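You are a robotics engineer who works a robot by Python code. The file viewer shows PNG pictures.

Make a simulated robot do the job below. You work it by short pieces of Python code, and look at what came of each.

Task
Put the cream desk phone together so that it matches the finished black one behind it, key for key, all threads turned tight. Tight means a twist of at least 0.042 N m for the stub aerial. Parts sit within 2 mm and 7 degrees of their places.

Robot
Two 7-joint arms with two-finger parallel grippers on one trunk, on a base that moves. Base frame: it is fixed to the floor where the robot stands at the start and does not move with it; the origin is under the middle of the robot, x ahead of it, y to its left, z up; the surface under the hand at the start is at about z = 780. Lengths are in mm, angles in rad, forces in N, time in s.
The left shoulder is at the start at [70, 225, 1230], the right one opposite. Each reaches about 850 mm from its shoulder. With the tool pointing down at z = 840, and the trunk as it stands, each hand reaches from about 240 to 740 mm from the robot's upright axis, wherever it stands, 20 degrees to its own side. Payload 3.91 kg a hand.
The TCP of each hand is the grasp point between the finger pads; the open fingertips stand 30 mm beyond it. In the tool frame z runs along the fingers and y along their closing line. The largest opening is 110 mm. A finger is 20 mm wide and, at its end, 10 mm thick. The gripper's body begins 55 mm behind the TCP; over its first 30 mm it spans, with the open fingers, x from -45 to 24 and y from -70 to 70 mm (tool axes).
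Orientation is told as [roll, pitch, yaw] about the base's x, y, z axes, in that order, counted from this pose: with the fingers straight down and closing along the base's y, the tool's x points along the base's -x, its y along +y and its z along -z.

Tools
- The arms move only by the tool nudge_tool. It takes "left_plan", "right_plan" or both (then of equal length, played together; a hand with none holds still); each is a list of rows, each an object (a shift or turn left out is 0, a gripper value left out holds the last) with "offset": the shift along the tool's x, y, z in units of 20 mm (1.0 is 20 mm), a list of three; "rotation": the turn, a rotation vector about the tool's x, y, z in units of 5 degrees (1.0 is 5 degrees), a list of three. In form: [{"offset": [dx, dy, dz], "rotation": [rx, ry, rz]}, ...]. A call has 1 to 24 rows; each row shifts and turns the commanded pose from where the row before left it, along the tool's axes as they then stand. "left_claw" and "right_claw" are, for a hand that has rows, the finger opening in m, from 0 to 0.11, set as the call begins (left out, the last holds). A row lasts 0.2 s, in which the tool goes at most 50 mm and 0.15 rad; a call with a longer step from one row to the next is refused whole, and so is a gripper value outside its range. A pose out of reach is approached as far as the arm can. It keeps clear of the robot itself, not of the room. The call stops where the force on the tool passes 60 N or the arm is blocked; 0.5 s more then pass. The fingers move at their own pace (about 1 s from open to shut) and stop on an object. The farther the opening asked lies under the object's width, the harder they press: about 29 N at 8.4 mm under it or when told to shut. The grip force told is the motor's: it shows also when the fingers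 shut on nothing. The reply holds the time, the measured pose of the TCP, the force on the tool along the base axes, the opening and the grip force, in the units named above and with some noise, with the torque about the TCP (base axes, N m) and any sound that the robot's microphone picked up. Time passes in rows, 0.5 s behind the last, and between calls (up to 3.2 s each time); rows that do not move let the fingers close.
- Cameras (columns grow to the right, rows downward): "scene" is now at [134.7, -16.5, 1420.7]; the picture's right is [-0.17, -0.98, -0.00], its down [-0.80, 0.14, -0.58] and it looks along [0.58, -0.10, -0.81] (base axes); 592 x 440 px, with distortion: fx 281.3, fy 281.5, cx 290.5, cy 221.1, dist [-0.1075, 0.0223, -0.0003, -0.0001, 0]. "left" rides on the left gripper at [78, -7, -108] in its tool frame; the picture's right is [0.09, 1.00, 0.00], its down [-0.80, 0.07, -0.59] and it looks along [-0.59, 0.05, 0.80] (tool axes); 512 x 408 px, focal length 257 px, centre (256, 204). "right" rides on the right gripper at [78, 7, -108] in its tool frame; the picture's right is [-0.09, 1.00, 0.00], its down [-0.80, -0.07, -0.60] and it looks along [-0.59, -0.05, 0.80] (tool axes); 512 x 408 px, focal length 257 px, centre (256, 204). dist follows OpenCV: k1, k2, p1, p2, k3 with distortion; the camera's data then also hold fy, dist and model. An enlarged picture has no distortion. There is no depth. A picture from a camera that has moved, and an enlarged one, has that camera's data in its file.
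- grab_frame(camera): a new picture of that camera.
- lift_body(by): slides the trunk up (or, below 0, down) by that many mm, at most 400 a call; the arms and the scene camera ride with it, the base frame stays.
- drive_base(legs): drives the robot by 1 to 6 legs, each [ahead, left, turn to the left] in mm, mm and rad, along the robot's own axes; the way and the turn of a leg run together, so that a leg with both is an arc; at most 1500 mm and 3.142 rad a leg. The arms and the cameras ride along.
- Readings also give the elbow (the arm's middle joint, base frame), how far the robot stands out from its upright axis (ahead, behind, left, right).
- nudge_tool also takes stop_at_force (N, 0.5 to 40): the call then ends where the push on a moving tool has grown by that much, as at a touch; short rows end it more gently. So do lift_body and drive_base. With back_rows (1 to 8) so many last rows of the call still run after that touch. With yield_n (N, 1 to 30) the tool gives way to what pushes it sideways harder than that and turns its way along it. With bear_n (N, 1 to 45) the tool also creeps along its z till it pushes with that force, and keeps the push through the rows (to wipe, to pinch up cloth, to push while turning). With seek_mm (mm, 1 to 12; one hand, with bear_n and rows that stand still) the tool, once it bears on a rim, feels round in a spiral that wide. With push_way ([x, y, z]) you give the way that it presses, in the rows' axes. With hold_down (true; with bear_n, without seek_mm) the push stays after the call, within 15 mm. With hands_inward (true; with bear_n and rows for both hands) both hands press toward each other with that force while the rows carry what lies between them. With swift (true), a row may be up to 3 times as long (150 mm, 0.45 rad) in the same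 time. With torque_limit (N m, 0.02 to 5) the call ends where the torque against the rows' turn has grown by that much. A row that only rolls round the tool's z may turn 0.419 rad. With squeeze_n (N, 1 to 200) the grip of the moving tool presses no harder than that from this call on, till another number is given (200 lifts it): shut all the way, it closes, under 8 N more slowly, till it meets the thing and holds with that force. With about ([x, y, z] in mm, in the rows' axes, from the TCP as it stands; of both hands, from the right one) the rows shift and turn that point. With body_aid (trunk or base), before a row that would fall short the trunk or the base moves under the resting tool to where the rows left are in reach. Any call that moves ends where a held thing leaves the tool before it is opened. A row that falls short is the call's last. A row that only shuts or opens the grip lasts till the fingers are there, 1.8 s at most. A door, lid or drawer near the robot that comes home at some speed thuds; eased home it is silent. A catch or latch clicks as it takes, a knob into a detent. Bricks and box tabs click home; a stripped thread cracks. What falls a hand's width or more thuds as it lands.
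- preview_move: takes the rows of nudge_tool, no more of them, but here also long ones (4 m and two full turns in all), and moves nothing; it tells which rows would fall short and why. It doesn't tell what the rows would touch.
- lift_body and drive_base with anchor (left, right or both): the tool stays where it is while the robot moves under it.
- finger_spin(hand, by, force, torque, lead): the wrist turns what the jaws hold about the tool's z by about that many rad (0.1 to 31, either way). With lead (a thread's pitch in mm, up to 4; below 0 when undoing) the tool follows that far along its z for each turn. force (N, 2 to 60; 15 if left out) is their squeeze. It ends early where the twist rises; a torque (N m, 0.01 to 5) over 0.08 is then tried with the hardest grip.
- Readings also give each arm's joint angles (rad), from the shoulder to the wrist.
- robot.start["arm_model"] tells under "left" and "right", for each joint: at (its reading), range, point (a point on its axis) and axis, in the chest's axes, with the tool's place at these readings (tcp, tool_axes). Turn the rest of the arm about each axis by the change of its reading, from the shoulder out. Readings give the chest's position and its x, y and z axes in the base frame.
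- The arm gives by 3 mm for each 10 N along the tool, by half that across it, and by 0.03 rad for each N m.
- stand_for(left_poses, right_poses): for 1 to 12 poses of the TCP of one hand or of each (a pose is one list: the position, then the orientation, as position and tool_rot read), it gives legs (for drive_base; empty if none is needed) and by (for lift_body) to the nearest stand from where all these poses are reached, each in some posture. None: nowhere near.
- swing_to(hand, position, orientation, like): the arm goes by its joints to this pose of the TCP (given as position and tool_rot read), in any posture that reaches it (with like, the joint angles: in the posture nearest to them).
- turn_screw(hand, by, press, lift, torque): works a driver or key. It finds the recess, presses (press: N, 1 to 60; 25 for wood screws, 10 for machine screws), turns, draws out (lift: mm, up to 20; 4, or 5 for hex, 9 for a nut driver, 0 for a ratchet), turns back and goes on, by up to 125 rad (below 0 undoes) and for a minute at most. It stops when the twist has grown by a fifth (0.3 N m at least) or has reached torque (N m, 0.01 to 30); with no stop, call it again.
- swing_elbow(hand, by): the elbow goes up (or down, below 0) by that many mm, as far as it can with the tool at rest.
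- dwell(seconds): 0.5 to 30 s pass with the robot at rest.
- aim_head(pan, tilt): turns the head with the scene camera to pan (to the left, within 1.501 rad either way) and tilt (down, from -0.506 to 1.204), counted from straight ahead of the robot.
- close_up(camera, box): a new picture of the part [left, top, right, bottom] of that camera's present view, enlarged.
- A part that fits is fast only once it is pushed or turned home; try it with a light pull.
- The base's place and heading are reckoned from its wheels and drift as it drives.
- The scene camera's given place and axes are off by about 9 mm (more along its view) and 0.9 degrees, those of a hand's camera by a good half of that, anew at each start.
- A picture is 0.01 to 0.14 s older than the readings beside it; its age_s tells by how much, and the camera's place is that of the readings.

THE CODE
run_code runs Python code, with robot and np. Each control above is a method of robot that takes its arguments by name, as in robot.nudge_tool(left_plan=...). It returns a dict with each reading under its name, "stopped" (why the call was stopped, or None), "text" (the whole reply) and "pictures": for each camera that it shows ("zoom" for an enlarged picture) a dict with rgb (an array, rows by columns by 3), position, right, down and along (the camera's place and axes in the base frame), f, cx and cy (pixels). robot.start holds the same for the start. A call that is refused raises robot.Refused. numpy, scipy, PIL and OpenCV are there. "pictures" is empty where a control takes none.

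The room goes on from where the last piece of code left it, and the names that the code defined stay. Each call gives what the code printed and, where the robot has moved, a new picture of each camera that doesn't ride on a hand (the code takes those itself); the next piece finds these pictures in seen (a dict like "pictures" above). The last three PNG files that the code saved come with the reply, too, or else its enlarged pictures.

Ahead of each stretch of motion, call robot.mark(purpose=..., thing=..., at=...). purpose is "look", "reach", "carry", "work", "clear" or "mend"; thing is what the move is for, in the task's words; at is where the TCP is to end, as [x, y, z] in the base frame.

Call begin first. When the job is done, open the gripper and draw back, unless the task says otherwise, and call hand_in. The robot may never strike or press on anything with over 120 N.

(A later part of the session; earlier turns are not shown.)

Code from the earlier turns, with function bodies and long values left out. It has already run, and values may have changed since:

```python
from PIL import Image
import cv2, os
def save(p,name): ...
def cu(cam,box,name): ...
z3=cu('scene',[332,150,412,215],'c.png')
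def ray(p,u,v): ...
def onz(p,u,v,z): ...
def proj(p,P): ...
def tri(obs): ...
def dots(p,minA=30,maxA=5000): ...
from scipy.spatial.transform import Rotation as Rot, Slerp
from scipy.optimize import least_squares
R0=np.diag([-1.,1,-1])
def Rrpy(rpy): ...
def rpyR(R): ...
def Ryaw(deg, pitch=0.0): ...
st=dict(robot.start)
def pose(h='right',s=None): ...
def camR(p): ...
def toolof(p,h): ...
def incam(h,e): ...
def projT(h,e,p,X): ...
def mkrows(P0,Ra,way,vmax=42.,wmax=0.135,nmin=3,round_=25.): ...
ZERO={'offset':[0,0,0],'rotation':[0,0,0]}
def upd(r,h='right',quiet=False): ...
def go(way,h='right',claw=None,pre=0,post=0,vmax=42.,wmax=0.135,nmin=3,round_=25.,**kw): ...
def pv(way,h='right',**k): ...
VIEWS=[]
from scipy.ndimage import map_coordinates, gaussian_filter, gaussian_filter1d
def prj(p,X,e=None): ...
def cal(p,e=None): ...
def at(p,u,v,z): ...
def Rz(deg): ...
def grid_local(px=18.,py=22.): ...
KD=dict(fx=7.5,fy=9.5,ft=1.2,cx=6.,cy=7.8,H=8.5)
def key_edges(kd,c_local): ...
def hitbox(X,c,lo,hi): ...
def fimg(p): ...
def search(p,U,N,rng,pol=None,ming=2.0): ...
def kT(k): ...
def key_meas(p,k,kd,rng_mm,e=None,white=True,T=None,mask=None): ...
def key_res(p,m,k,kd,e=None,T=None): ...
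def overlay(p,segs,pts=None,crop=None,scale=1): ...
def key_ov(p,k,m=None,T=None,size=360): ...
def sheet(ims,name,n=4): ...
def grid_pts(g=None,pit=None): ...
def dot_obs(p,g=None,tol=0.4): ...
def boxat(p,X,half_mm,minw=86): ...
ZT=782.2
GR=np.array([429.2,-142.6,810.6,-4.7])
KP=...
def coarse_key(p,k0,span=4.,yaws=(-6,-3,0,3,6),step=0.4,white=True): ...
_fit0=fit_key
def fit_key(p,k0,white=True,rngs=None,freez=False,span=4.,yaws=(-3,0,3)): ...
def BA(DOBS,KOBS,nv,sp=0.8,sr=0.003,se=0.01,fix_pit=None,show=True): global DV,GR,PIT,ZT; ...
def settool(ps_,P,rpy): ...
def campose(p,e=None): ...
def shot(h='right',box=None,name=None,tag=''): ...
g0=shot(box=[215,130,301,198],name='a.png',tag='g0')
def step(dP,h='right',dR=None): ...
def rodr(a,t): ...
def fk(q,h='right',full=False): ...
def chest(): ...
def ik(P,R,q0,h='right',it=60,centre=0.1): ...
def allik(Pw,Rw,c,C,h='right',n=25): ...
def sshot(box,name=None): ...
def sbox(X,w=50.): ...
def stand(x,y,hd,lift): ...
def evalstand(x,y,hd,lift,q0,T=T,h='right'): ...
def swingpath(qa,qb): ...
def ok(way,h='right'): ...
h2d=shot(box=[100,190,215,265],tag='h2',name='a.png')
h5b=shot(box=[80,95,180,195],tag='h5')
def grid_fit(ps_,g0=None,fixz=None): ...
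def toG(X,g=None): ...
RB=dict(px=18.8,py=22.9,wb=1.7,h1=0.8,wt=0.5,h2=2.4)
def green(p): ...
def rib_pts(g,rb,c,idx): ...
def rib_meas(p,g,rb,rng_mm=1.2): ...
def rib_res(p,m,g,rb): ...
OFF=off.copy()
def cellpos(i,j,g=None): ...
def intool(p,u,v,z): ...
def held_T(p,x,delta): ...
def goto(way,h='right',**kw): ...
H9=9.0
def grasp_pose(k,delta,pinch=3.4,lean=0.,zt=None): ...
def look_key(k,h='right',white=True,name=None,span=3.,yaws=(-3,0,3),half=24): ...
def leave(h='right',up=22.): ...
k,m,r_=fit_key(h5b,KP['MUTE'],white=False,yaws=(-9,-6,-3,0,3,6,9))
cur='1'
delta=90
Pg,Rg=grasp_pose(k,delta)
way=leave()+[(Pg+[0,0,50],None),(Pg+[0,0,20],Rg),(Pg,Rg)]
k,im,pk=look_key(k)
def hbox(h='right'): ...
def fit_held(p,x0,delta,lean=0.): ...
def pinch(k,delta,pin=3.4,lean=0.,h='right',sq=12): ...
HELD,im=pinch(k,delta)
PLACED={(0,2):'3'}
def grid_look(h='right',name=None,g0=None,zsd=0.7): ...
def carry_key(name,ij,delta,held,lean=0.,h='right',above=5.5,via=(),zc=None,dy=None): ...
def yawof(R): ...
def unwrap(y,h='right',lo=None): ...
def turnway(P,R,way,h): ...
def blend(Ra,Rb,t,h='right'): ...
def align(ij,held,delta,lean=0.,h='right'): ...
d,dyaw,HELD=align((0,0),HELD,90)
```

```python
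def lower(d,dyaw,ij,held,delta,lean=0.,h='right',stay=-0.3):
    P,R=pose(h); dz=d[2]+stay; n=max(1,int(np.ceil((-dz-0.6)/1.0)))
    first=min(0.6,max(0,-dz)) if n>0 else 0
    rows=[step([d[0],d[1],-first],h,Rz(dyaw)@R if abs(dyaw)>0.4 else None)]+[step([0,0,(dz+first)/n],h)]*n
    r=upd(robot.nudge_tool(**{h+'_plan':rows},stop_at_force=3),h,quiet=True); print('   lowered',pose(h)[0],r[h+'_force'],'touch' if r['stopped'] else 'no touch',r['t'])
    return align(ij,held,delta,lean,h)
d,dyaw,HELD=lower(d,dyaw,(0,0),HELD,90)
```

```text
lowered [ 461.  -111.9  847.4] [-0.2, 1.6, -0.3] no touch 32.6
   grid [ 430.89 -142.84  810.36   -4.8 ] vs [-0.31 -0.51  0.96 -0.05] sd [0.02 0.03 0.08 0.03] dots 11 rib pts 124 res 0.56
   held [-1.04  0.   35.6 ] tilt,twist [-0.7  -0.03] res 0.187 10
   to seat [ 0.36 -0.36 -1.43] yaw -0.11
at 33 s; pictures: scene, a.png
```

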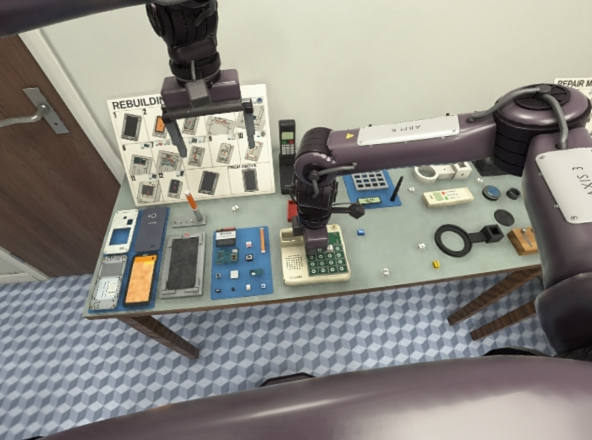

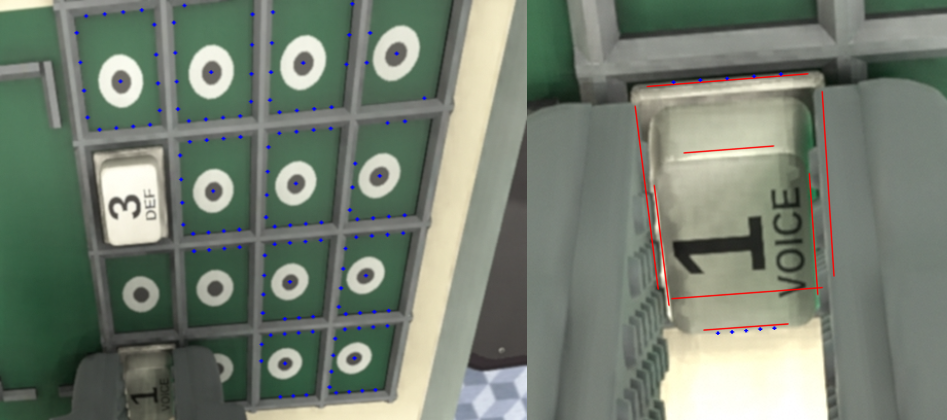

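```python
def release(name,ij=None,h='right',w=26):
    robot.mark(purpose='clear',thing=name,at=(pose(h)[0]+[0,0,22]).tolist())
    upd(robot.nudge_tool(**{h+'_plan':[ZERO],h+'_claw':w/1000}),h,quiet=True)
    if ij is not None: PLACED[ij]=name
def reach_way(k,delta,pin=3.4,lean=0.,h='right',zc=None,via=(),stop=0.):
    P,R=pose(h); Pg,Rg=grasp_pose(k,delta,pin,lean); zc=zc or P[2]+22
    way=[(np.array([P[0],P[1],zc]),None)]+list(via)+[(np.array([Pg[0],Pg[1],max(Pg[2]+stop+18,min(zc,Pg[2]+50))]),Rg),(Pg+[0,0,stop],Rg)]
    return turnway(P,R,way,h),Pg
def zin(k,p,white):
    kz=_fit0(p,k,white=white if white else None,rngs=(0.5,0.4),freez=True)[0]; return kz[2]-1.2
def pinch(k,delta,pk,white=True,pin=3.4,lean=0.,h='right',sq=12):
    zf=zin(k,pk,white); dz=np.clip((zf-k[2])*(0.55 if white else 0.3),-1,1); print('   size says table at',round(zf,2))
    k2=_fit0(pk,[k[0],k[1],k[2]+dz,k[3]],white=white if white else None,rngs=(0.7,0.4))[0]
    Pg,Rg=grasp_pose(k2,delta,pin,lean); P,R=pose(h); d=Pg-P; xh=R[:,0]*[1,1,0]; xh/=np.linalg.norm(xh)
    if abs(d@xh)<1.2: d=d-xh*(d@xh)
    if abs(d[2])<0.35: d[2]=0
    dR=Rg if np.degrees(Rot.from_matrix(R.T@Rg).magnitude())>1 else None
    upd(robot.nudge_tool(**{h+'_plan':[step(d,h,dR),ZERO,ZERO,ZERO],h+'_claw':0.0},squeeze_n=sq),h,quiet=True)
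    P1,R1=pose(h); za=k2[2]-(P[2]+d[2]); zb_=k[2]-P1[2]; zz=0.65*za+0.35*zb_
    x0=R1.T@np.r_[k2[:2]-(P+d)[:2],zz]; print('   correct',d.round(2),'w',st[h+'_width'],'grip',st[h+'_finger_force'],'za,zb',round(za,2),round(zb_,2),'t',st['t'])
    p=shot(h,box=hbox(h),tag='held'); x,im,y=fit_held(p,x0,delta,lean); return x,im
def check_grid(name='b.png'):
    return sshot(sbox(GR[:3]+[14,0,0],62),name)
cur='MUTE'; delta=0; k=KP[cur]
way,Pg=reach_way(k,delta,pin=3.8); assert ok(way)
release('key 1',(0,0))
robot.mark(purpose='reach',thing='key MUTE',at=Pg.tolist()); goto(way)
k,im,pk=look_key(k,white=False); KP[cur]=k; sheet([im],'a.png'); check_grid()
```

```text
t 36.4 right [377.5, -423.7, 815.8] [-0.06 -0.06 85.6 ] w 25.9 grip 0.1 F [-0.1, 0.1, 1.1] q [ 1.63  1.38 -2.15  1.8  -1.05 -0.1   0.46] STOP: None
    ["right joints allow a turn about the tool's z of: [2.443, -3.491]"]
   err [ 2.06 -2.42 -0.16]
   key [ 377.64 -421.76  780.76   85.23] moved [ 2.2  -0.48  0.   -0.54] res 0.047 n 44
at 36 s; pictures: scene, a.png, b.png
```

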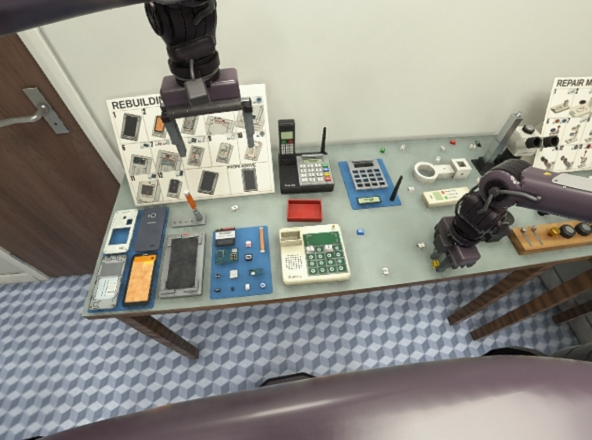

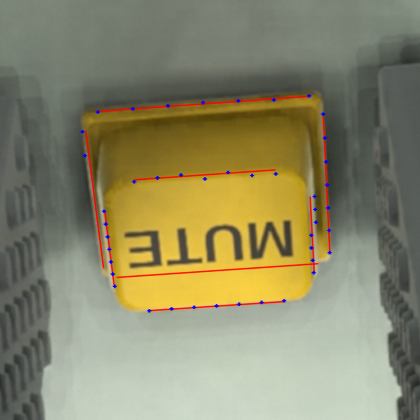

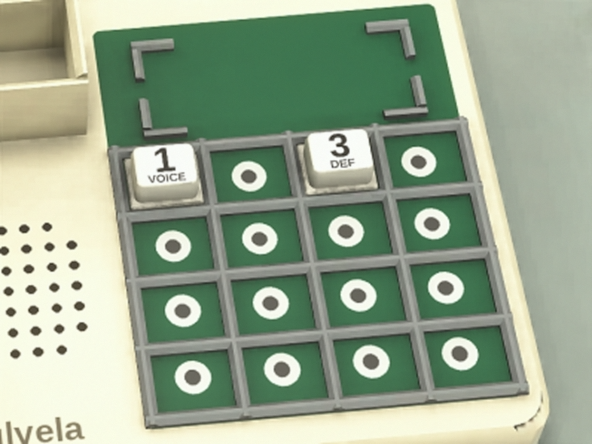

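```python
def scene_check(name='c.png',keys=None):
    p=sshot(sbox(GR[:3]+[0,0,3],46)); 
    # the scene camera's own grid registration
    g=GR.copy(); d=dot_obs(p,g)
    if len(d)>=2: g[:2]=least_squares(lambda x:(prj(p,grid_pts(np.r_[x,GR[2:]])[d[:,0].astype(int)])-d[:,1:]).ravel(),GR[:2],loss='soft_l1').x
    for ij,n in PLACED.items():
        if keys and ij not in keys: continue
        k0=np.r_[cellpos(*ij,g),g[3]]; wh=not any(a in n for a in('MUTE','RDL','CALL','END'))
        k,m,r_=fit_key(p,k0,white=wh,span=1.6,yaws=(0,)); print('   ',n,ij,'off',(toG(k[:3],g)-toG(k0[:3],g))[:2].round(2),round(k[3]-g[3],1),round(r_,2))
    Image.fromarray(cv2.resize(np.asarray(p['rgb']),None,fx=1.6,fy=1.6,interpolation=cv2.INTER_CUBIC)).save(name); return p
scene_check()
HELD,im=pinch(k,delta,pk,white=False,pin=3.8); sheet([im],'a.png')
```

```text
3 (0, 2) off [0.44 0.  ] 0.3 0.08
    key 1 (0, 0) off [ 0.6  -0.25] 0.2 0.06
   size says table at 779.91
   correct [0.15 2.08 0.  ] w 16.0 grip 11.4 za,zb -35.29 -33.94 t 37.4
   held [-0.6  -0.   34.82] tilt,twist [-13.44  -0.13] res 0.015 10
at 37 s; pictures: scene, c.png, a.png
```

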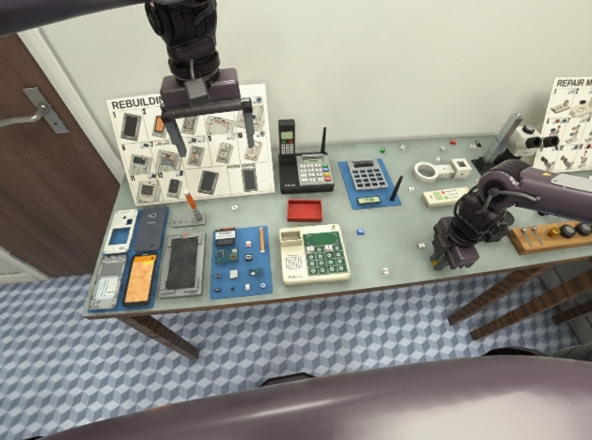

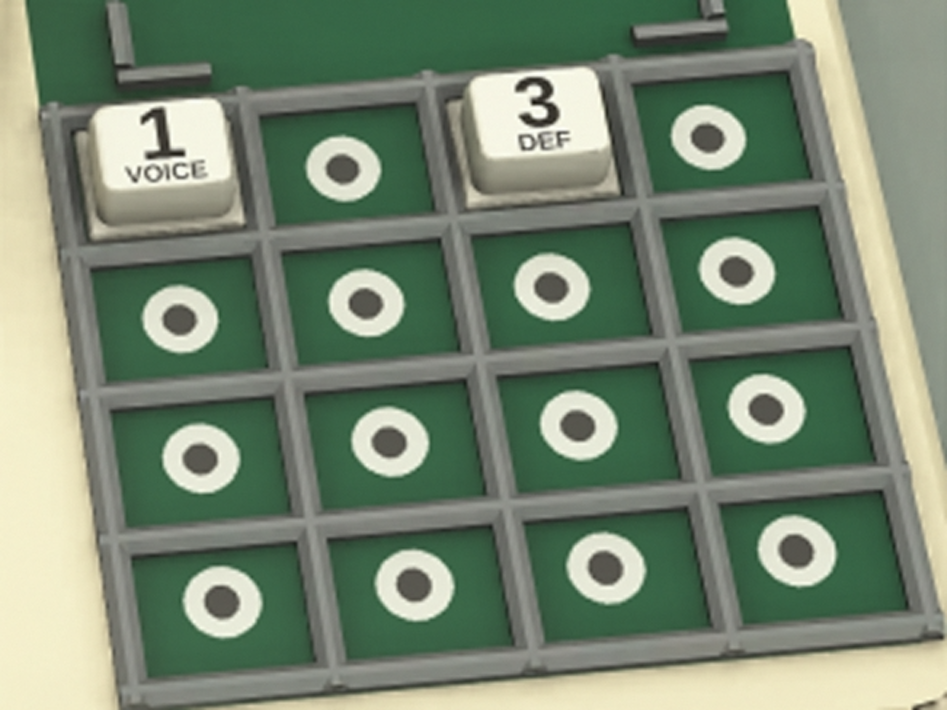

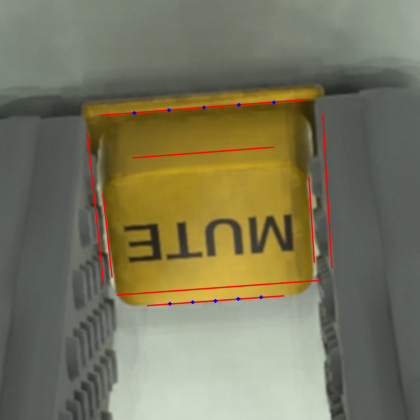

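```python
pg=[p for p in VIEWS if p['tag']=='grid'][-1]; g=np.array([430.89,-142.84,810.36,-4.8])
for dz in(0,0.5,1.0):
    k0=np.r_[cellpos(0,2,g)+[0,0,dz],g[3]]; kk,m,r_=fit_key(pg,k0,span=1.6,yaws=(0,)); print(dz,(toG(kk[:3],g)-toG(k0[:3],g))[:2].round(2),r_)
def fit_held(p,x0,delta,lean=0.,span=2.5):
    def T(y):
        Rk=Rot.from_euler('y',lean+y[1],degrees=True).as_matrix()
        return p['TP']+p['TR']@(np.array([x0[0],0,x0[2]])+Rot.from_euler('y',lean,degrees=True).as_matrix()@[y[0],0,0]),p['TR']@Rk@R0@Rz(-delta+y[2])
    t,R=T([0,0,0]); c=campose(p)[0]; cl=R.T@(c-t); E=key_edges(KD,cl); xt=p['TR'][:,0]
    keep=[j for j,(A,B,ty) in enumerate(E) if (((R@((np.array(A)+B)/2*[1,1,0]))@xt)*(1 if ty=='f' else -1)>3.5)]
    im=gaussian_filter(fimg(p),(0.8,0.8,0)); gy=np.linalg.norm(np.gradient(im,axis=0),axis=2); sc=[]; xs=np.arange(-span,span+.01,0.05)
    for x in xs:
        t,R=T([x,0,0]); v=0
        for j in keep:
            A,B,_=E[j]; U=prj(p,(np.array(A)+np.linspace(.1,.9,15)[:,None]*(np.array(B)-A))@R.T+t); v+=np.sqrt(np.median(map_coordinates(gy,[U[:,1],U[:,0]],order=1)))
        sc.append(v)
    y=np.array([xs[np.argmax(gaussian_filter1d(sc,2))],0,0.])
    for rg in(0.35,0.3):
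        t,R=T(y); M,cl,s_=key_meas(p,None,KD,rg,white=None,T=(t,R))
        M=M[np.isin(M[:,0],keep)&(M[:,1]>0.05)&(M[:,1]<0.95)]; m=(M,cl,s_)
        s=least_squares(lambda y:np.r_[key_res(p,m,None,KD,T=T(y))/0.1,y[1]/1.5,y[2]/1.],y,loss='soft_l1'); y=s.x
    t,R=T(y); x=p['TR'].T@(t-p['TP']); print('   held',x.round(2),'tilt,twist',y[1:].round(2),'res',round(float(np.median(np.abs(s.fun)))*0.1,3),len(M))
    return x,key_ov(p,None,m,T=(t,R),size=420),y
ph=[p for p in VIEWS if p['tag']=='held'][-1]
HELD,im,y=fit_held(ph,[0,0,34.82],0); sheet([im],'a.png')
```

```text
0 [-0.26  0.53] 0.052387732472406606
0.5 [-0.28  0.43] 0.05327055047945174
1.0 [-0.3   0.33] 0.06267963740662832
   held [ 1.04  0.   34.82] tilt,twist [ 0.76 -0.05] res 0.029 10
at 37 s; pictures: a.png
```

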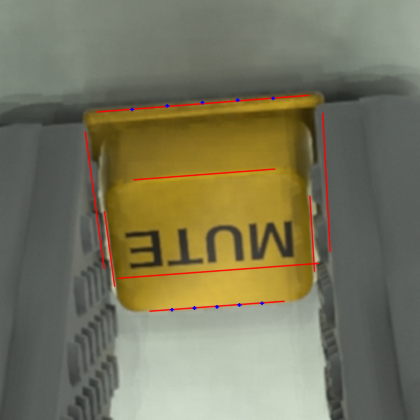

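```python
def cellpos(i,j,g=None):
    g=GR if g is None else g; return g[:3]+Rz(g[3])@np.array([OFF[0]+(1.5-i)*RB['px'],OFF[1]+(1.5-j)*RB['py'],0.7])
def zin(k,p,white):
    kz=_fit0(p,k,white=white if white else None,rngs=(0.5,0.4),freez=True)[0]; return kz[2]-(0.8 if white else 0)
def align(ij,held,delta,lean=0.,h='right'):
    g,im=grid_look(h); p=shot(h,box=hbox(h),tag='held'); x,imh,y=fit_held(p,held,delta,lean,span=0.6); P,R=pose(h)
    d=cellpos(*ij,g)-(P+R@x); dyaw=(g[3]+delta-yawof(R)+180)%360-180; print('   to seat',d.round(2),'yaw',round(dyaw,2))
    sheet([cv2.resize(im,(int(420*im.shape[1]/im.shape[0]),420)),imh],'a.png'); return d,dyaw,x
carry_key('key MUTE',(2,3),0,HELD)
d,dyaw,HELD=align((2,3),HELD,0)
```

```text
t 40.8 right [416.1, -178.5, 849.5] [-0.06  0.11 -4.58] w 15.9 grip 10.6 F [-0.3, 0.6, -0.3] q [ 1.52  0.77 -1.9   1.9  -1.24 -0.15  2.76] STOP: None
    ["right joints allow a turn about the tool's z of: [0.175, -5.934]"]
   err [-3.13 -2.03 -0.92]
   grid [ 430.4  -143.71  809.43   -4.87] vs [-0.81 -1.38  0.03 -0.13] sd [0.06 0.03 0.1  0.04] dots 7 rib pts 118 res 0.38
   held [ 1.32 -0.   34.82] tilt,twist [ 2.63 -0.05] res 0.169 10
   to seat [ 2.59  0.69 -4.55] yaw -0.29
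at 41 s; pictures: scene, a.png
```

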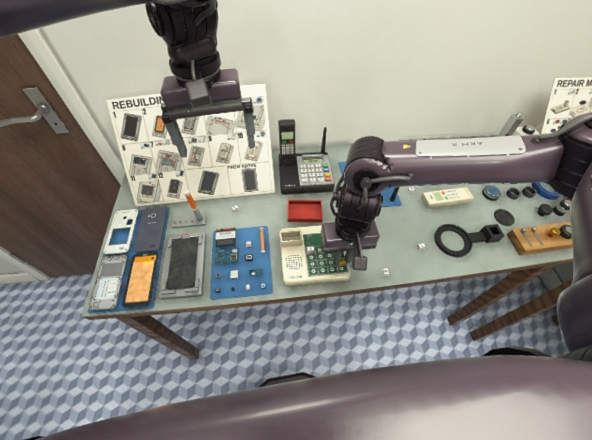

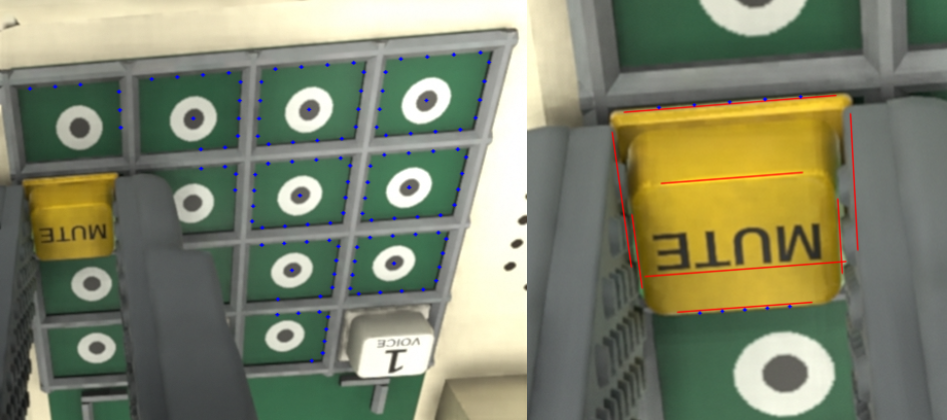

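```python
EST={}
def est(h='right'):
    return EST[h] if h in EST else pose(h)[0]
def go(way,h='right',claw=None,pre=0,post=0,vmax=42.,wmax=0.135,nmin=3,round_=25.,**kw):
    R=pose(h)[1]; P=est(h); rows=[ZERO]*pre+mkrows(P,R,way,vmax,wmax,nmin,round_)+[ZERO]*post
    while rows:
        n=len(rows); part=rows[:24] if n<=24 else rows[:int(np.ceil(n/np.ceil(n/24)))]
        rows=rows[len(part):]
        a={h+'_plan':part}
        if claw is not None: a[h+'_claw']=claw/1000.; claw=None
        r=upd(robot.nudge_tool(**a,**kw),h)
        if r['stopped'] or 'out of reach' in r['text']: EST.pop(h,None); return r
    e=pose(h)[0]-way[-1][0]; EST[h]=pose(h)[0]-0.4*np.clip(e,-2.5,2.5)
    return r
def align(ij,held,delta,lean=0.,h='right'):
    g,im=grid_look(h); p=shot(h,box=hbox(h),tag='held'); x,imh,y=fit_held(p,held,delta,lean,span=0.6); P,R=pose(h)
    x=0.5*(x+held) if np.abs(x-held).max()<0.5 else x
    EST[h]=P-(cellpos(*ij,g)-cellpos(*ij))
    d=cellpos(*ij,g)-(P+R@x); dyaw=(g[3]+delta-yawof(R)+180)%360-180; print('   to seat',d.round(2),'yaw',round(dyaw,2))
    sheet([cv2.resize(im,(int(420*im.shape[1]/im.shape[0]),420)),imh],'a.png'); return d,dyaw,x
_pinch=pinch
def pinch(k,delta,pk,white=True,pin=3.4,lean=0.,h='right',sq=12):
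    e0=est(h)-pose(h)[0]; P0=pose(h)[0]; out=_pinch(k,delta,pk,white,pin,lean,h,sq)
    Pg,_=grasp_pose(k,delta,pin,lean); EST[h]=0.5*(Pg+e0)+0.5*pose(h)[0]; return out
d=d-[0.13,0,0]; HELD[0]=1.18
d,dyaw,HELD=lower(d,dyaw,(2,3),HELD,0)
```

```text
lowered [ 419.3 -176.1  845.5] [-0.8, 0.6, -0.9] no touch 42.2
   grid [ 431.06 -141.85  809.82   -4.93] vs [-0.14  0.48  0.42 -0.18] sd [0.05 0.03 0.08 0.04] dots 8 rib pts 121 res 0.36
   held [ 1.01  0.   34.82] tilt,twist [1.19 0.04] res 0.043 10
   to seat [-0.2   0.18 -0.17] yaw -0.4
at 42 s; pictures: scene, a.png
```

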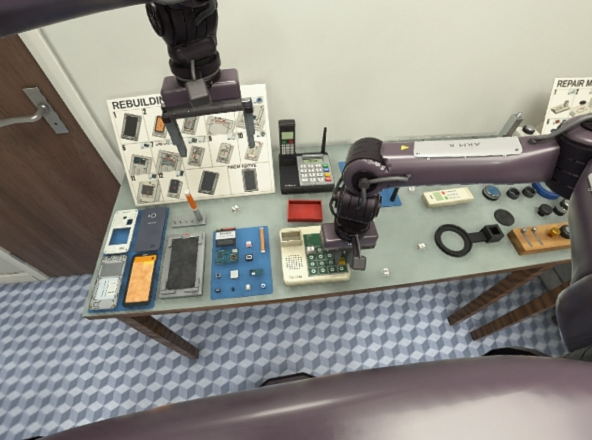

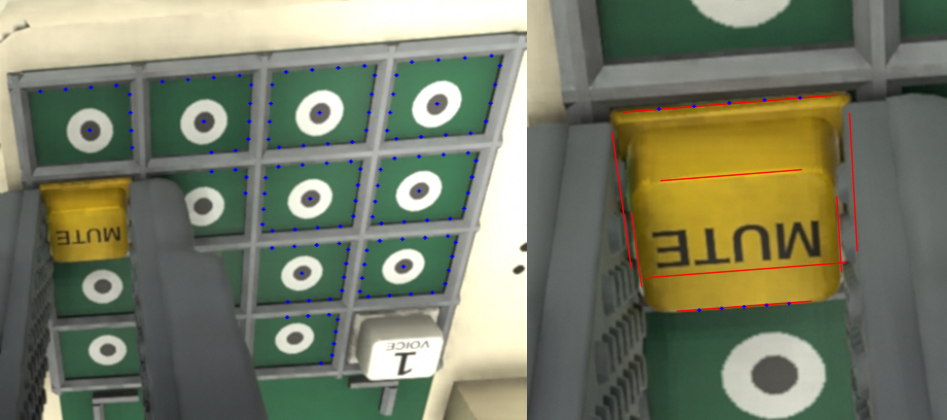

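```python
def next_key(prev,ij,cur,delta,white=True,pin=3.8,lean=0.,h='right',**kw):
    global k,pk
    k=KP[cur]; way,Pg=reach_way(k,delta,pin,lean,h,**kw); assert ok(way,h)
    if prev: release(prev,ij,h)
    robot.mark(purpose='reach',thing='key '+cur,at=Pg.tolist()); goto(way,h,**({} if prev else {'claw':26}))
    k,im,pk=look_key(k,h,white=white,span=4); KP[cur]=k; return im
delta=180
im=next_key('key MUTE',(2,3),'*',delta); scene_check()
HELD,im2=pinch(k,delta,pk,pin=3.8); sheet([im,im2],'a.png')
```

```text
t 45.2 right [433.8, -406.1, 816.3] [ 0.23 -0.17  3.61] w 25.7 grip 0.2 F [0.0, -0.5, -0.6] q [ 1.51  1.2  -2.    1.63 -1.08 -0.05  1.93] STOP: None
    ["right joints allow a turn about the tool's z of: [1.047, -5.061]"]
   err [ 0.17 -0.2   0.34]
   key [ 433.45 -405.94  780.76 -176.22] moved [-0.19 -0.04  0.    0.33] res 0.056 n 44
    3 (0, 2) off [0.04 0.13] 0.4 0.07
    key 1 (0, 0) off [ 0.21 -0.16] 0.2 0.05
    key MUTE (2, 3) off [ 0.24 -0.17] 0.6 0.14
   size says table at 781.63
   correct [-0.01  0.19  0.  ] w 15.8 grip 11.7 za,zb -35.06 -35.04 t 46.9
   held [ 0.75 -0.   35.05] tilt,twist [1.65 0.17] res 0.076 10
at 47 s; pictures: scene, c.png, a.png
```

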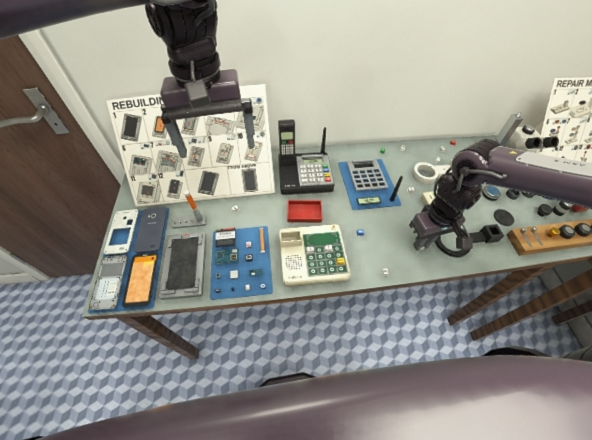

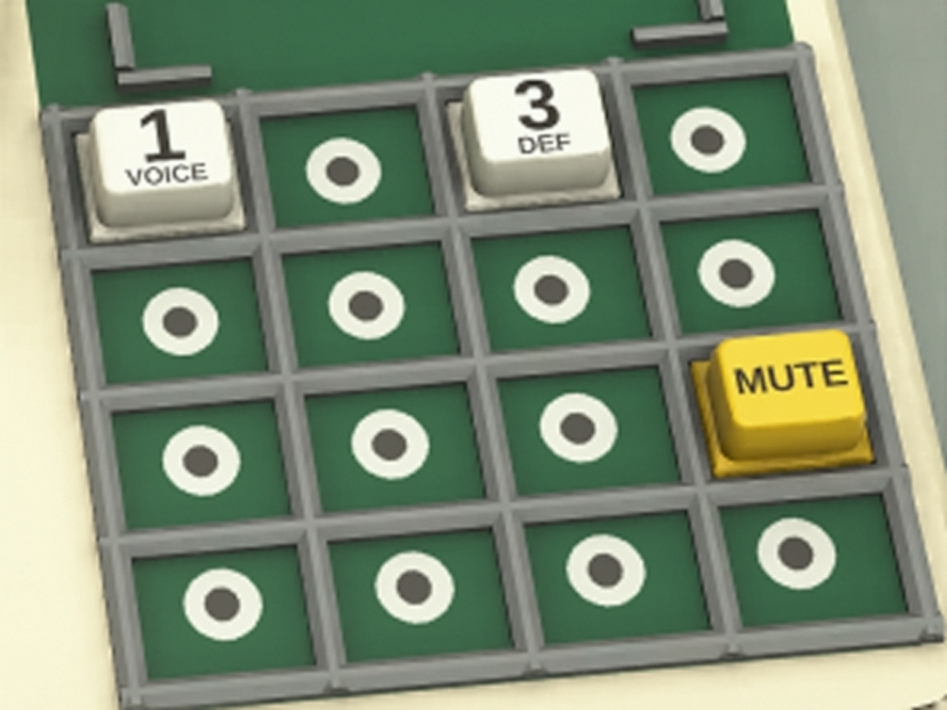

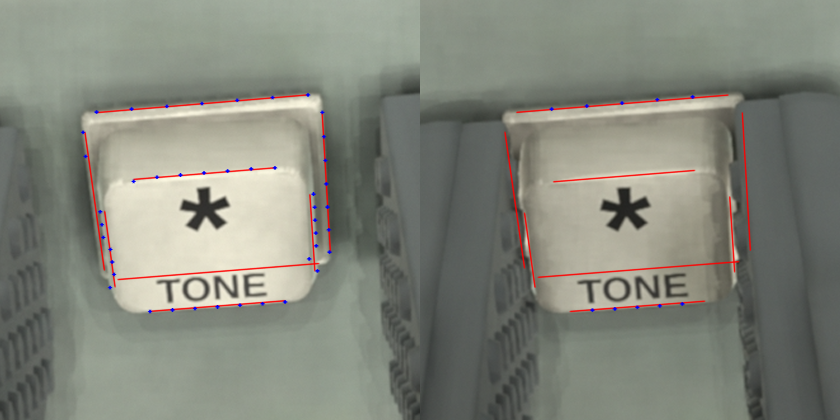

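```python
def place(name,ij,delta,lean=0.,h='right',stay=-0.2,above=5.5,**kw):
    global HELD,d,dyaw
    carry_key(name,ij,delta,HELD,lean,h,above=above,**kw)
    d,dyaw,HELD=align(ij,HELD,delta,lean,h)
    if np.abs(d[:2]).max()<3.2 and abs(d[2]+above)<2.5 and abs(dyaw)<2:
        d,dyaw,HELD=lower(d,dyaw,ij,HELD,delta,lean,h,stay)
    else: print('NOT LOWERED')
place('key *',(3,0),delta)
pb=shot(name='b.png')
```

```text
t 50.0 right [420.5, -268.5, 873.0] [-0.52  0.   94.08] w 15.8 grip 11.2 F [0.6, 0.7, -0.1] q [ 1.74  1.01 -2.09  1.96 -1.19 -0.06  0.84] STOP: None
    ["right joints allow a turn about the tool's z of: [2.094, -3.84]"]
t 52.8 right [403.0, -106.8, 850.6] [  0.11   0.4  175.44] w 15.8 grip 11.3 F [0.3, 0.0, -0.6] q [ 1.7   0.49 -2.11  1.92 -1.08 -0.06 -0.1 ] STOP: None
    ["right joints allow a turn about the tool's z of: [3.142, -3.142]"]
   err [-1.25 -0.64 -0.05]
   grid [ 431.33 -142.38  810.4    -4.72] vs [ 0.12 -0.05  1.    0.03] sd [0.03 0.03 0.09 0.03] dots 8 rib pts 103 res 0.42
   held [ 0.76 -0.   35.05] tilt,twist [-4.18 -0.23] res 0.029 10
   to seat [ 1.11  0.67 -4.45] yaw -0.16
   lowered [ 404.3 -105.4  847.1] [0.6, -0.1, -0.1] no touch 54.3
   grid [ 431.67 -142.29  810.52   -4.78] vs [ 0.46  0.04  1.12 -0.04] sd [0.02 0.02 0.06 0.03] dots 11 rib pts 157 res 0.36
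   held [ 0.71 -0.   35.05] tilt,twist [-4.69 -0.24] res 0.02 10
   to seat [ 0.22 -0.54 -0.84] yaw -0.1
at 54 s; pictures: scene, a.png, b.png
```

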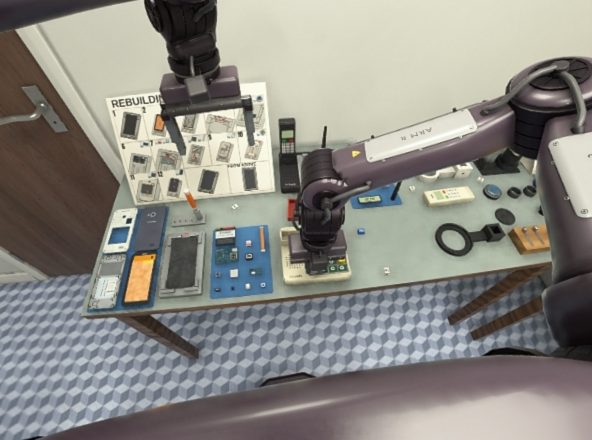

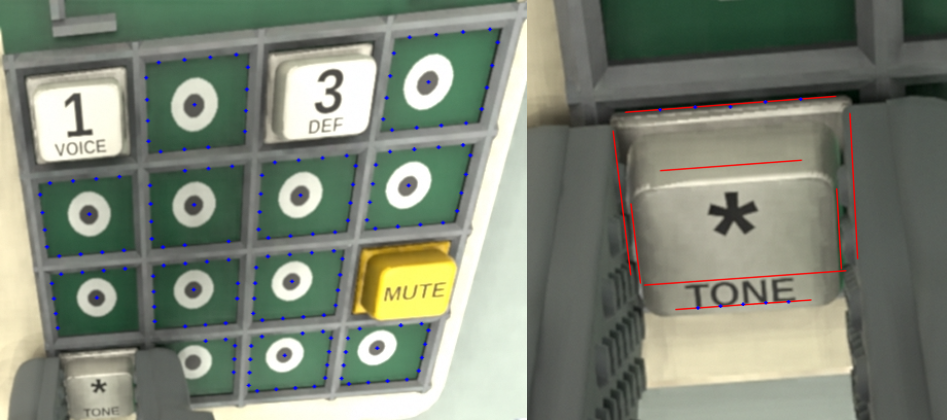

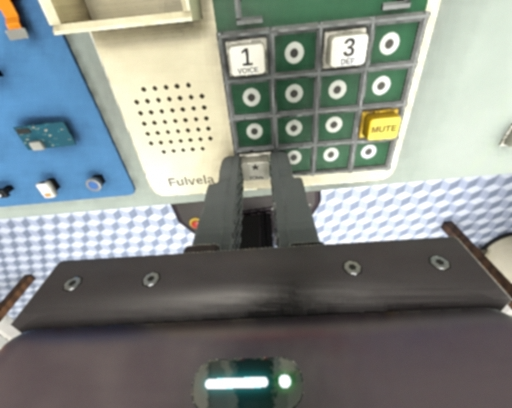

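```python
def rowsfor(P,R,way,vmax=42.,wmax=0.14,nmin=3,round_=25.,extra=0):
    rows=mkrows(P,R,way,vmax,wmax,nmin,round_); sw=False
    while len(rows)+extra>24 and wmax<0.25:
        vmax=min(vmax*1.06,60) if sw else min(vmax*1.06,48); wmax*=1.04; rows=mkrows(P,R,way,vmax,wmax,nmin,round_)
        sw=max(np.linalg.norm(x['rotation'])*np.radians(5) for x in rows)>0.149 or max(np.linalg.norm(x['offset'])*20 for x in rows)>49.8
    return rows,sw
def go(way,h='right',claw=None,pre=0,post=0,vmax=42.,wmax=0.14,nmin=3,round_=25.,**kw):
    R=pose(h)[1]; P=est(h); rows,sw=rowsfor(P,R,way,vmax,wmax,nmin,round_,pre+post); rows=[ZERO]*pre+rows+[ZERO]*post
    if sw: kw['swift']=True
    while rows:
        n=len(rows); part=rows[:24] if n<=24 else rows[:int(np.ceil(n/np.ceil(n/24)))]
        rows=rows[len(part):]
        a={h+'_plan':part}
        if claw is not None: a[h+'_claw']=claw/1000.; claw=None
        r=upd(robot.nudge_tool(**a,**kw),h)
        if r['stopped'] or 'out of reach' in r['text']: EST.pop(h,None); return r
    e=pose(h)[0]-way[-1][0]; EST[h]=pose(h)[0]-0.4*np.clip(e,-2.5,2.5)
    return r
delta=90
im=next_key('key *',(3,0),'9',delta); scene_check()
HELD,im2=pinch(k,delta,pk,pin=3.8); sheet([im,im2],'a.png')
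```

```text
t 57.6 right [382.1, -286.5, 816.4] [  0.06  -0.11 169.88] w 26.0 grip 0.0 F [0.7, -0.5, 0.5] q [ 1.6   1.09 -2.12  1.97 -1.08 -0.19 -0.56] STOP: None
    ["right joints allow a turn about the tool's z of: [3.665, -2.443]"]
   err [-0.04 -1.21  0.44]
   key [ 382.22 -285.83  780.76   79.78] moved [ 0.07 -0.54  0.   -0.16] res 0.081 n 44
    3 (0, 2) off [0.03 0.15] 0.4 0.07
    key 1 (0, 0) off [ 0.21 -0.18] 0.4 0.06
    key MUTE (2, 3) off [ 0.24 -0.14] 0.4 0.14
    key * (3, 0) off [ 0.18 -0.24] 0.2 0.06
   size says table at 781.32
   correct [0.12 0.66 0.  ] w 12.1 grip 10.8 za,zb -35.33 -35.54 t 59.6
   held [ 0.07 -0.   35.4 ] tilt,twist [-0.2  -0.18] res 0.02 10
at 60 s; pictures: scene, c.png, a.png
```

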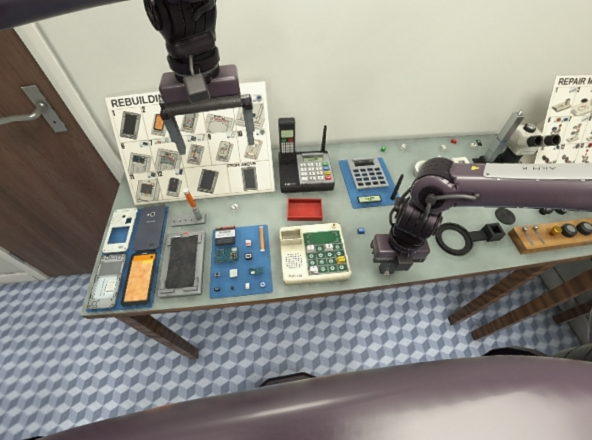

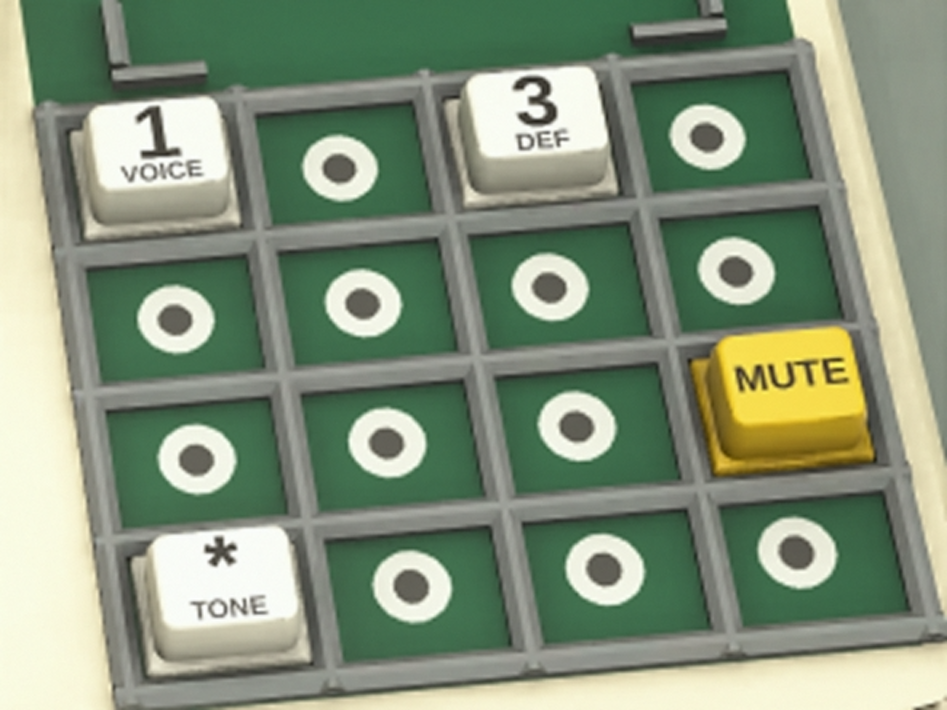

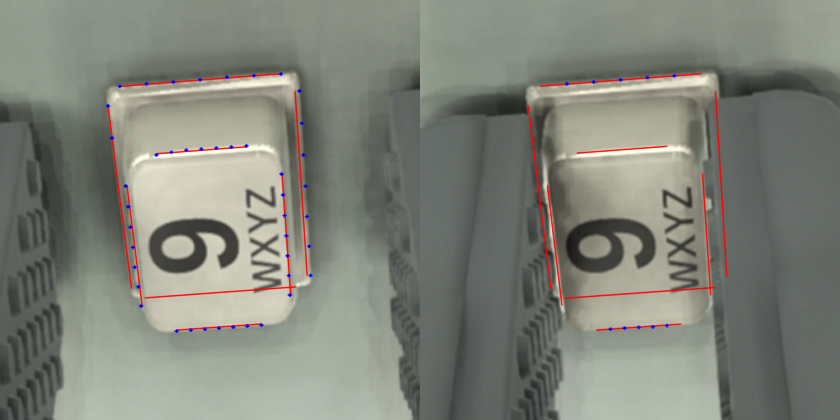

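```python
place('key 9',(2,2),delta)
pb=shot(name='b.png')
```

```text
t 62.9 right [420.3, -153.9, 851.2] [ 0.23  0.06 85.26] w 12.1 grip 10.2 F [-0.5, -0.4, -0.7] q [ 1.5   0.7  -1.86  1.87 -1.26 -0.16  1.24] STOP: None
    ["right joints allow a turn about the tool's z of: [1.745, -4.363]"]
   err [ 0.21 -0.46  0.2 ]
   grid [ 432.39 -143.26  810.86   -4.73] vs [ 1.19 -0.93  1.46  0.01] sd [0.1  0.09 0.26 0.08] dots 1 rib pts 38 res 0.39
   held [ 0.25 -0.   35.4 ] tilt,twist [-0.53 -0.1 ] res 0.166 10
   to seat [ 1.13 -0.37 -4.24] yaw 0.01
   lowered [ 422.8 -153.6  848.6] [0.4, -0.4, 0.4] touch 64.5
   grid [ 432.21 -142.5   811.05   -4.64] vs [ 1.   -0.17  1.65  0.1 ] sd [0.08 0.08 0.21 0.07] dots 3 rib pts 41 res 0.46
   held [ 0.16  0.   35.4 ] tilt,twist [0. 0.] res 0.138 10
   to seat [-1.53  0.08 -1.45] yaw 0.1
at 64 s; pictures: scene, a.png, b.png
```

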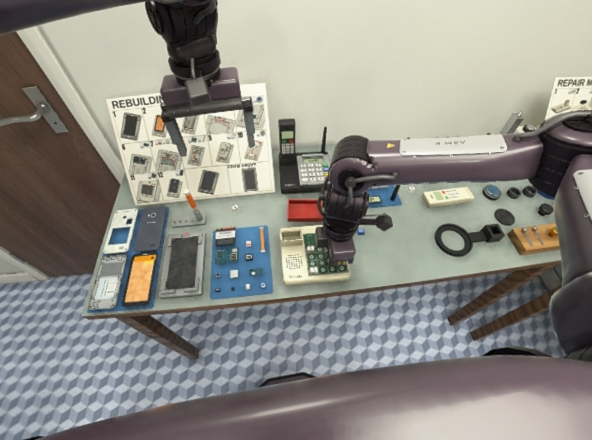

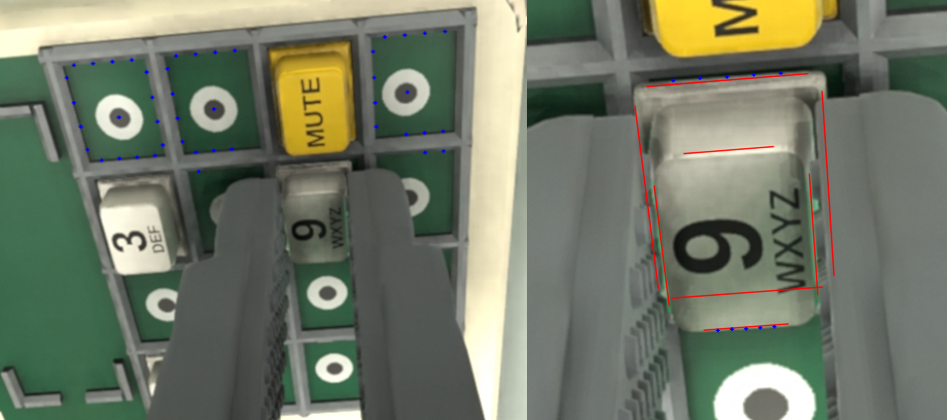

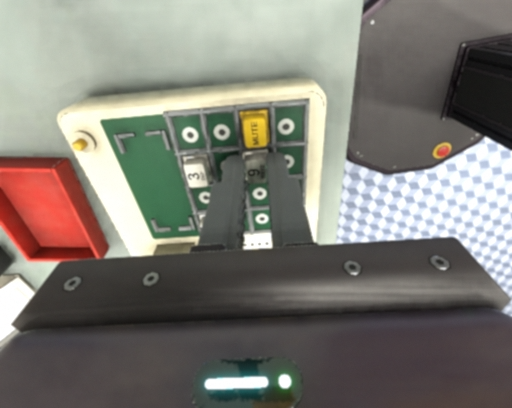

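```python
def lower(d,dyaw,ij,held,delta,lean=0.,h='right',stay=-0.3,first=0.6):
    P,R=pose(h); dz=d[2]+stay; first=min(first,max(0,-dz)); n=max(1,int(np.ceil((-dz-first)/1.0)))
    rows=[step([d[0],d[1],-first],h,Rz(dyaw)@R if abs(dyaw)>0.4 else None)]+[step([0,0,(dz+first)/n],h)]*n
    r=upd(robot.nudge_tool(**{h+'_plan':rows},stop_at_force=3),h,quiet=True); print('   lowered',pose(h)[0],r[h+'_force'],'touch' if r['stopped'] else 'no touch',r['t'])
    return align(ij,held,delta,lean,h)
print(st['chest position'],st['chest axes'])
d,dyaw,HELD=lower(d*[0.85,1,1],0,(2,2),HELD,delta,first=0,stay=0)
print(st['chest position'],st['chest axes'])
```

```text
[5.1, -1.3, 1229.3] [[1.0, 0.0, -0.0046], [0.0, 1.0, 0.0008], [0.0046, -0.0008, 1.0]]
   lowered [ 420.1 -153.6  846.8] [-0.1, 0.0, 0.7] no touch 65.4
   grid [ 431.31 -142.97  810.09   -4.72] vs [ 0.11 -0.64  0.69  0.03] sd [0.11 0.1  0.29 0.08] dots 1 rib pts 25 res 0.36
   held [ 0.25  0.   35.4 ] tilt,twist [-0.53 -0.1 ] res 0.168 10
   to seat [ 0.26 -0.34 -0.6 ] yaw 0.03
[4.9, -1.3, 1229.3] [[1.0, 0.0, -0.0045], [0.0, 1.0, 0.0008], [0.0045, -0.0008, 1.0]]
at 65 s; pictures: scene, a.png
```

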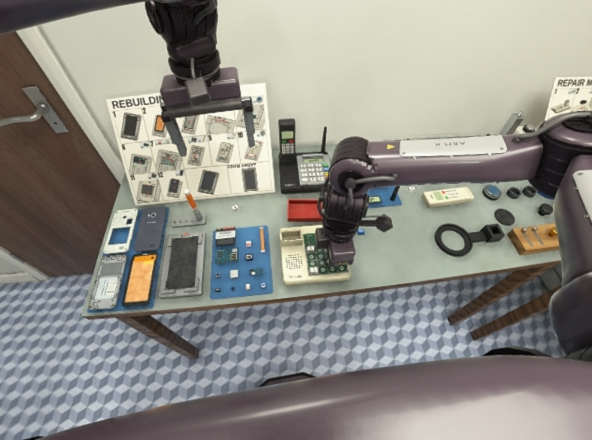

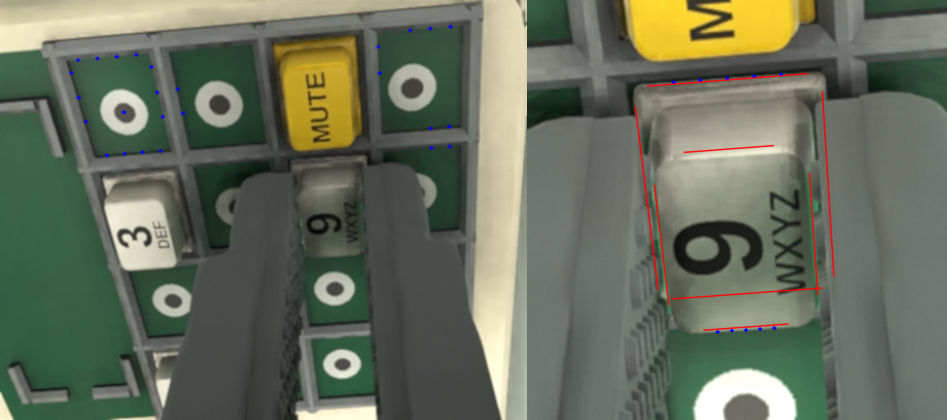

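```python
h2d_=h2d
print('aerial base',tri([(cal(z3),428,340),(cal(h2d),149,172)]))
b=tri([(cal(z3),428,340),(cal(h2d),149,172)])[0]
for z in(860,870,880,890): print(z,at(z3,496,181,z))
print('disp corners',tri([(cal(z3),355,357),(cal(h2d),267,159)]),tri([(cal(z3),339,315),(cal(h2d),281,222)]))
print('mat corner',tri([(cal(z3),492,372),(cal(h2d),56,108)]))
sd_=sshot([352,185,412,215],'b.png')
sc_=sshot([320,170,410,270],'c.png')
```

```text
aerial base (array([ 584.245, -378.738,  801.754]), [0.08, 0.08])
860 [ 616.399 -403.541  860.   ]
870 [ 607.68  -396.509  870.   ]
880 [ 598.961 -389.478  880.   ]
890 [ 590.242 -382.446  890.   ]
disp corners (array([ 583.78 , -347.253,  798.04 ]), [0.08, 0.08]) (array([ 607.615, -349.248,  797.723]), [0.26, 0.26])
mat corner (array([ 583.009, -416.322,  773.228]), [0.1, 0.1])
at 65 s; pictures: b.png, c.png
```

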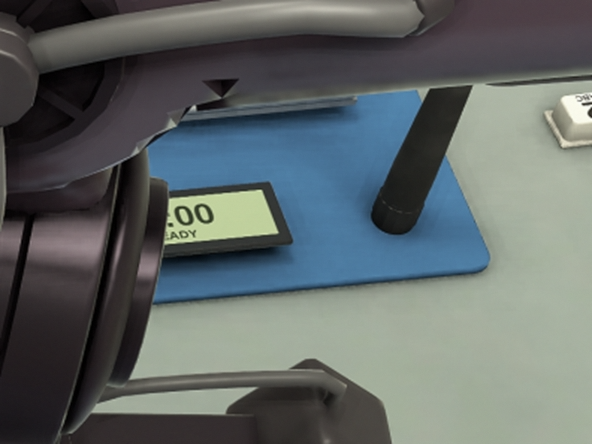

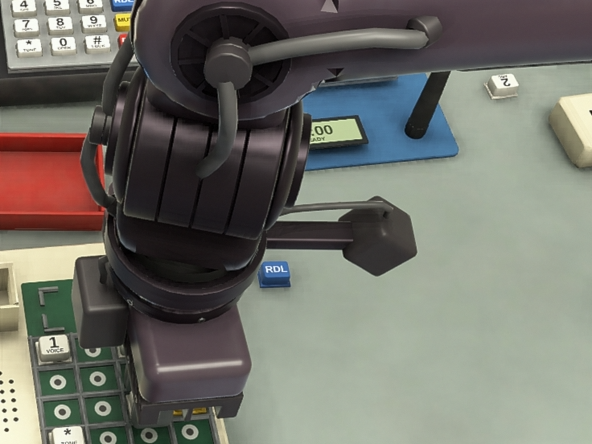

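```python
P,R=pose(); cs=[at(z3,u,v,790) for u,v in[(184,329),(339,315),(355,357),(196,371)]]; print(np.array(cs)); cm=np.mean(cs,0)
dyaw_=np.degrees(np.arctan2(*(cs[1]-cs[0]+cs[2]-cs[3])[[0,1]]*[1,-1])); print(cm,dyaw_)
hov=cm+Rz(dyaw_)@[0,9,0]+[0,0,52]; Rg=Ryaw(90+dyaw_)
way=turnway(P,R,[(P+[0,0,24],None),(hov+[0,0,26],Rg),(hov,Rg)],'right'); assert ok(way)
release('key 9',(2,2))
robot.mark(purpose='reach',thing='display',at=(hov-[0,0,25]).tolist()); goto(way,claw=42,post=1)
q1=shot(name='b.png'); q1z=shot(box=[195,60,325,230],name='a.png'); scene_check()
```

```text
[[ 618.098 -284.271  790.   ]
 [ 613.408 -353.157  790.   ]
 [ 589.61  -351.525  790.   ]
 [ 594.633 -282.122  790.   ]]
[ 603.937 -317.769  790.   ] -4.017459637831495
t 68.4 right [605.5, -308.3, 841.8] [-0.29 -0.11 86.29] w 41.7 grip 0.0 F [1.1, -0.4, -0.1] q [ 1.52  0.55 -2.    0.94 -1.16  0.23  0.51] STOP: None
    ["right joints allow a turn about the tool's z of: [2.793, -3.84]"]
   err [ 0.93  0.49 -0.2 ]
    3 (0, 2) off [0.01 0.15] 0.3 0.09
    key 1 (0, 0) off [ 0.19 -0.2 ] 0.5 0.05
    key MUTE (2, 3) off [ 0.27 -0.13] 0.6 0.14
    key * (3, 0) off [ 0.25 -0.27] 0.5 0.07
    key 9 (2, 2) off [ 0.26 -0.2 ] 0.6 0.08
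at 68 s; pictures: scene, b.png, a.png, c.png
```

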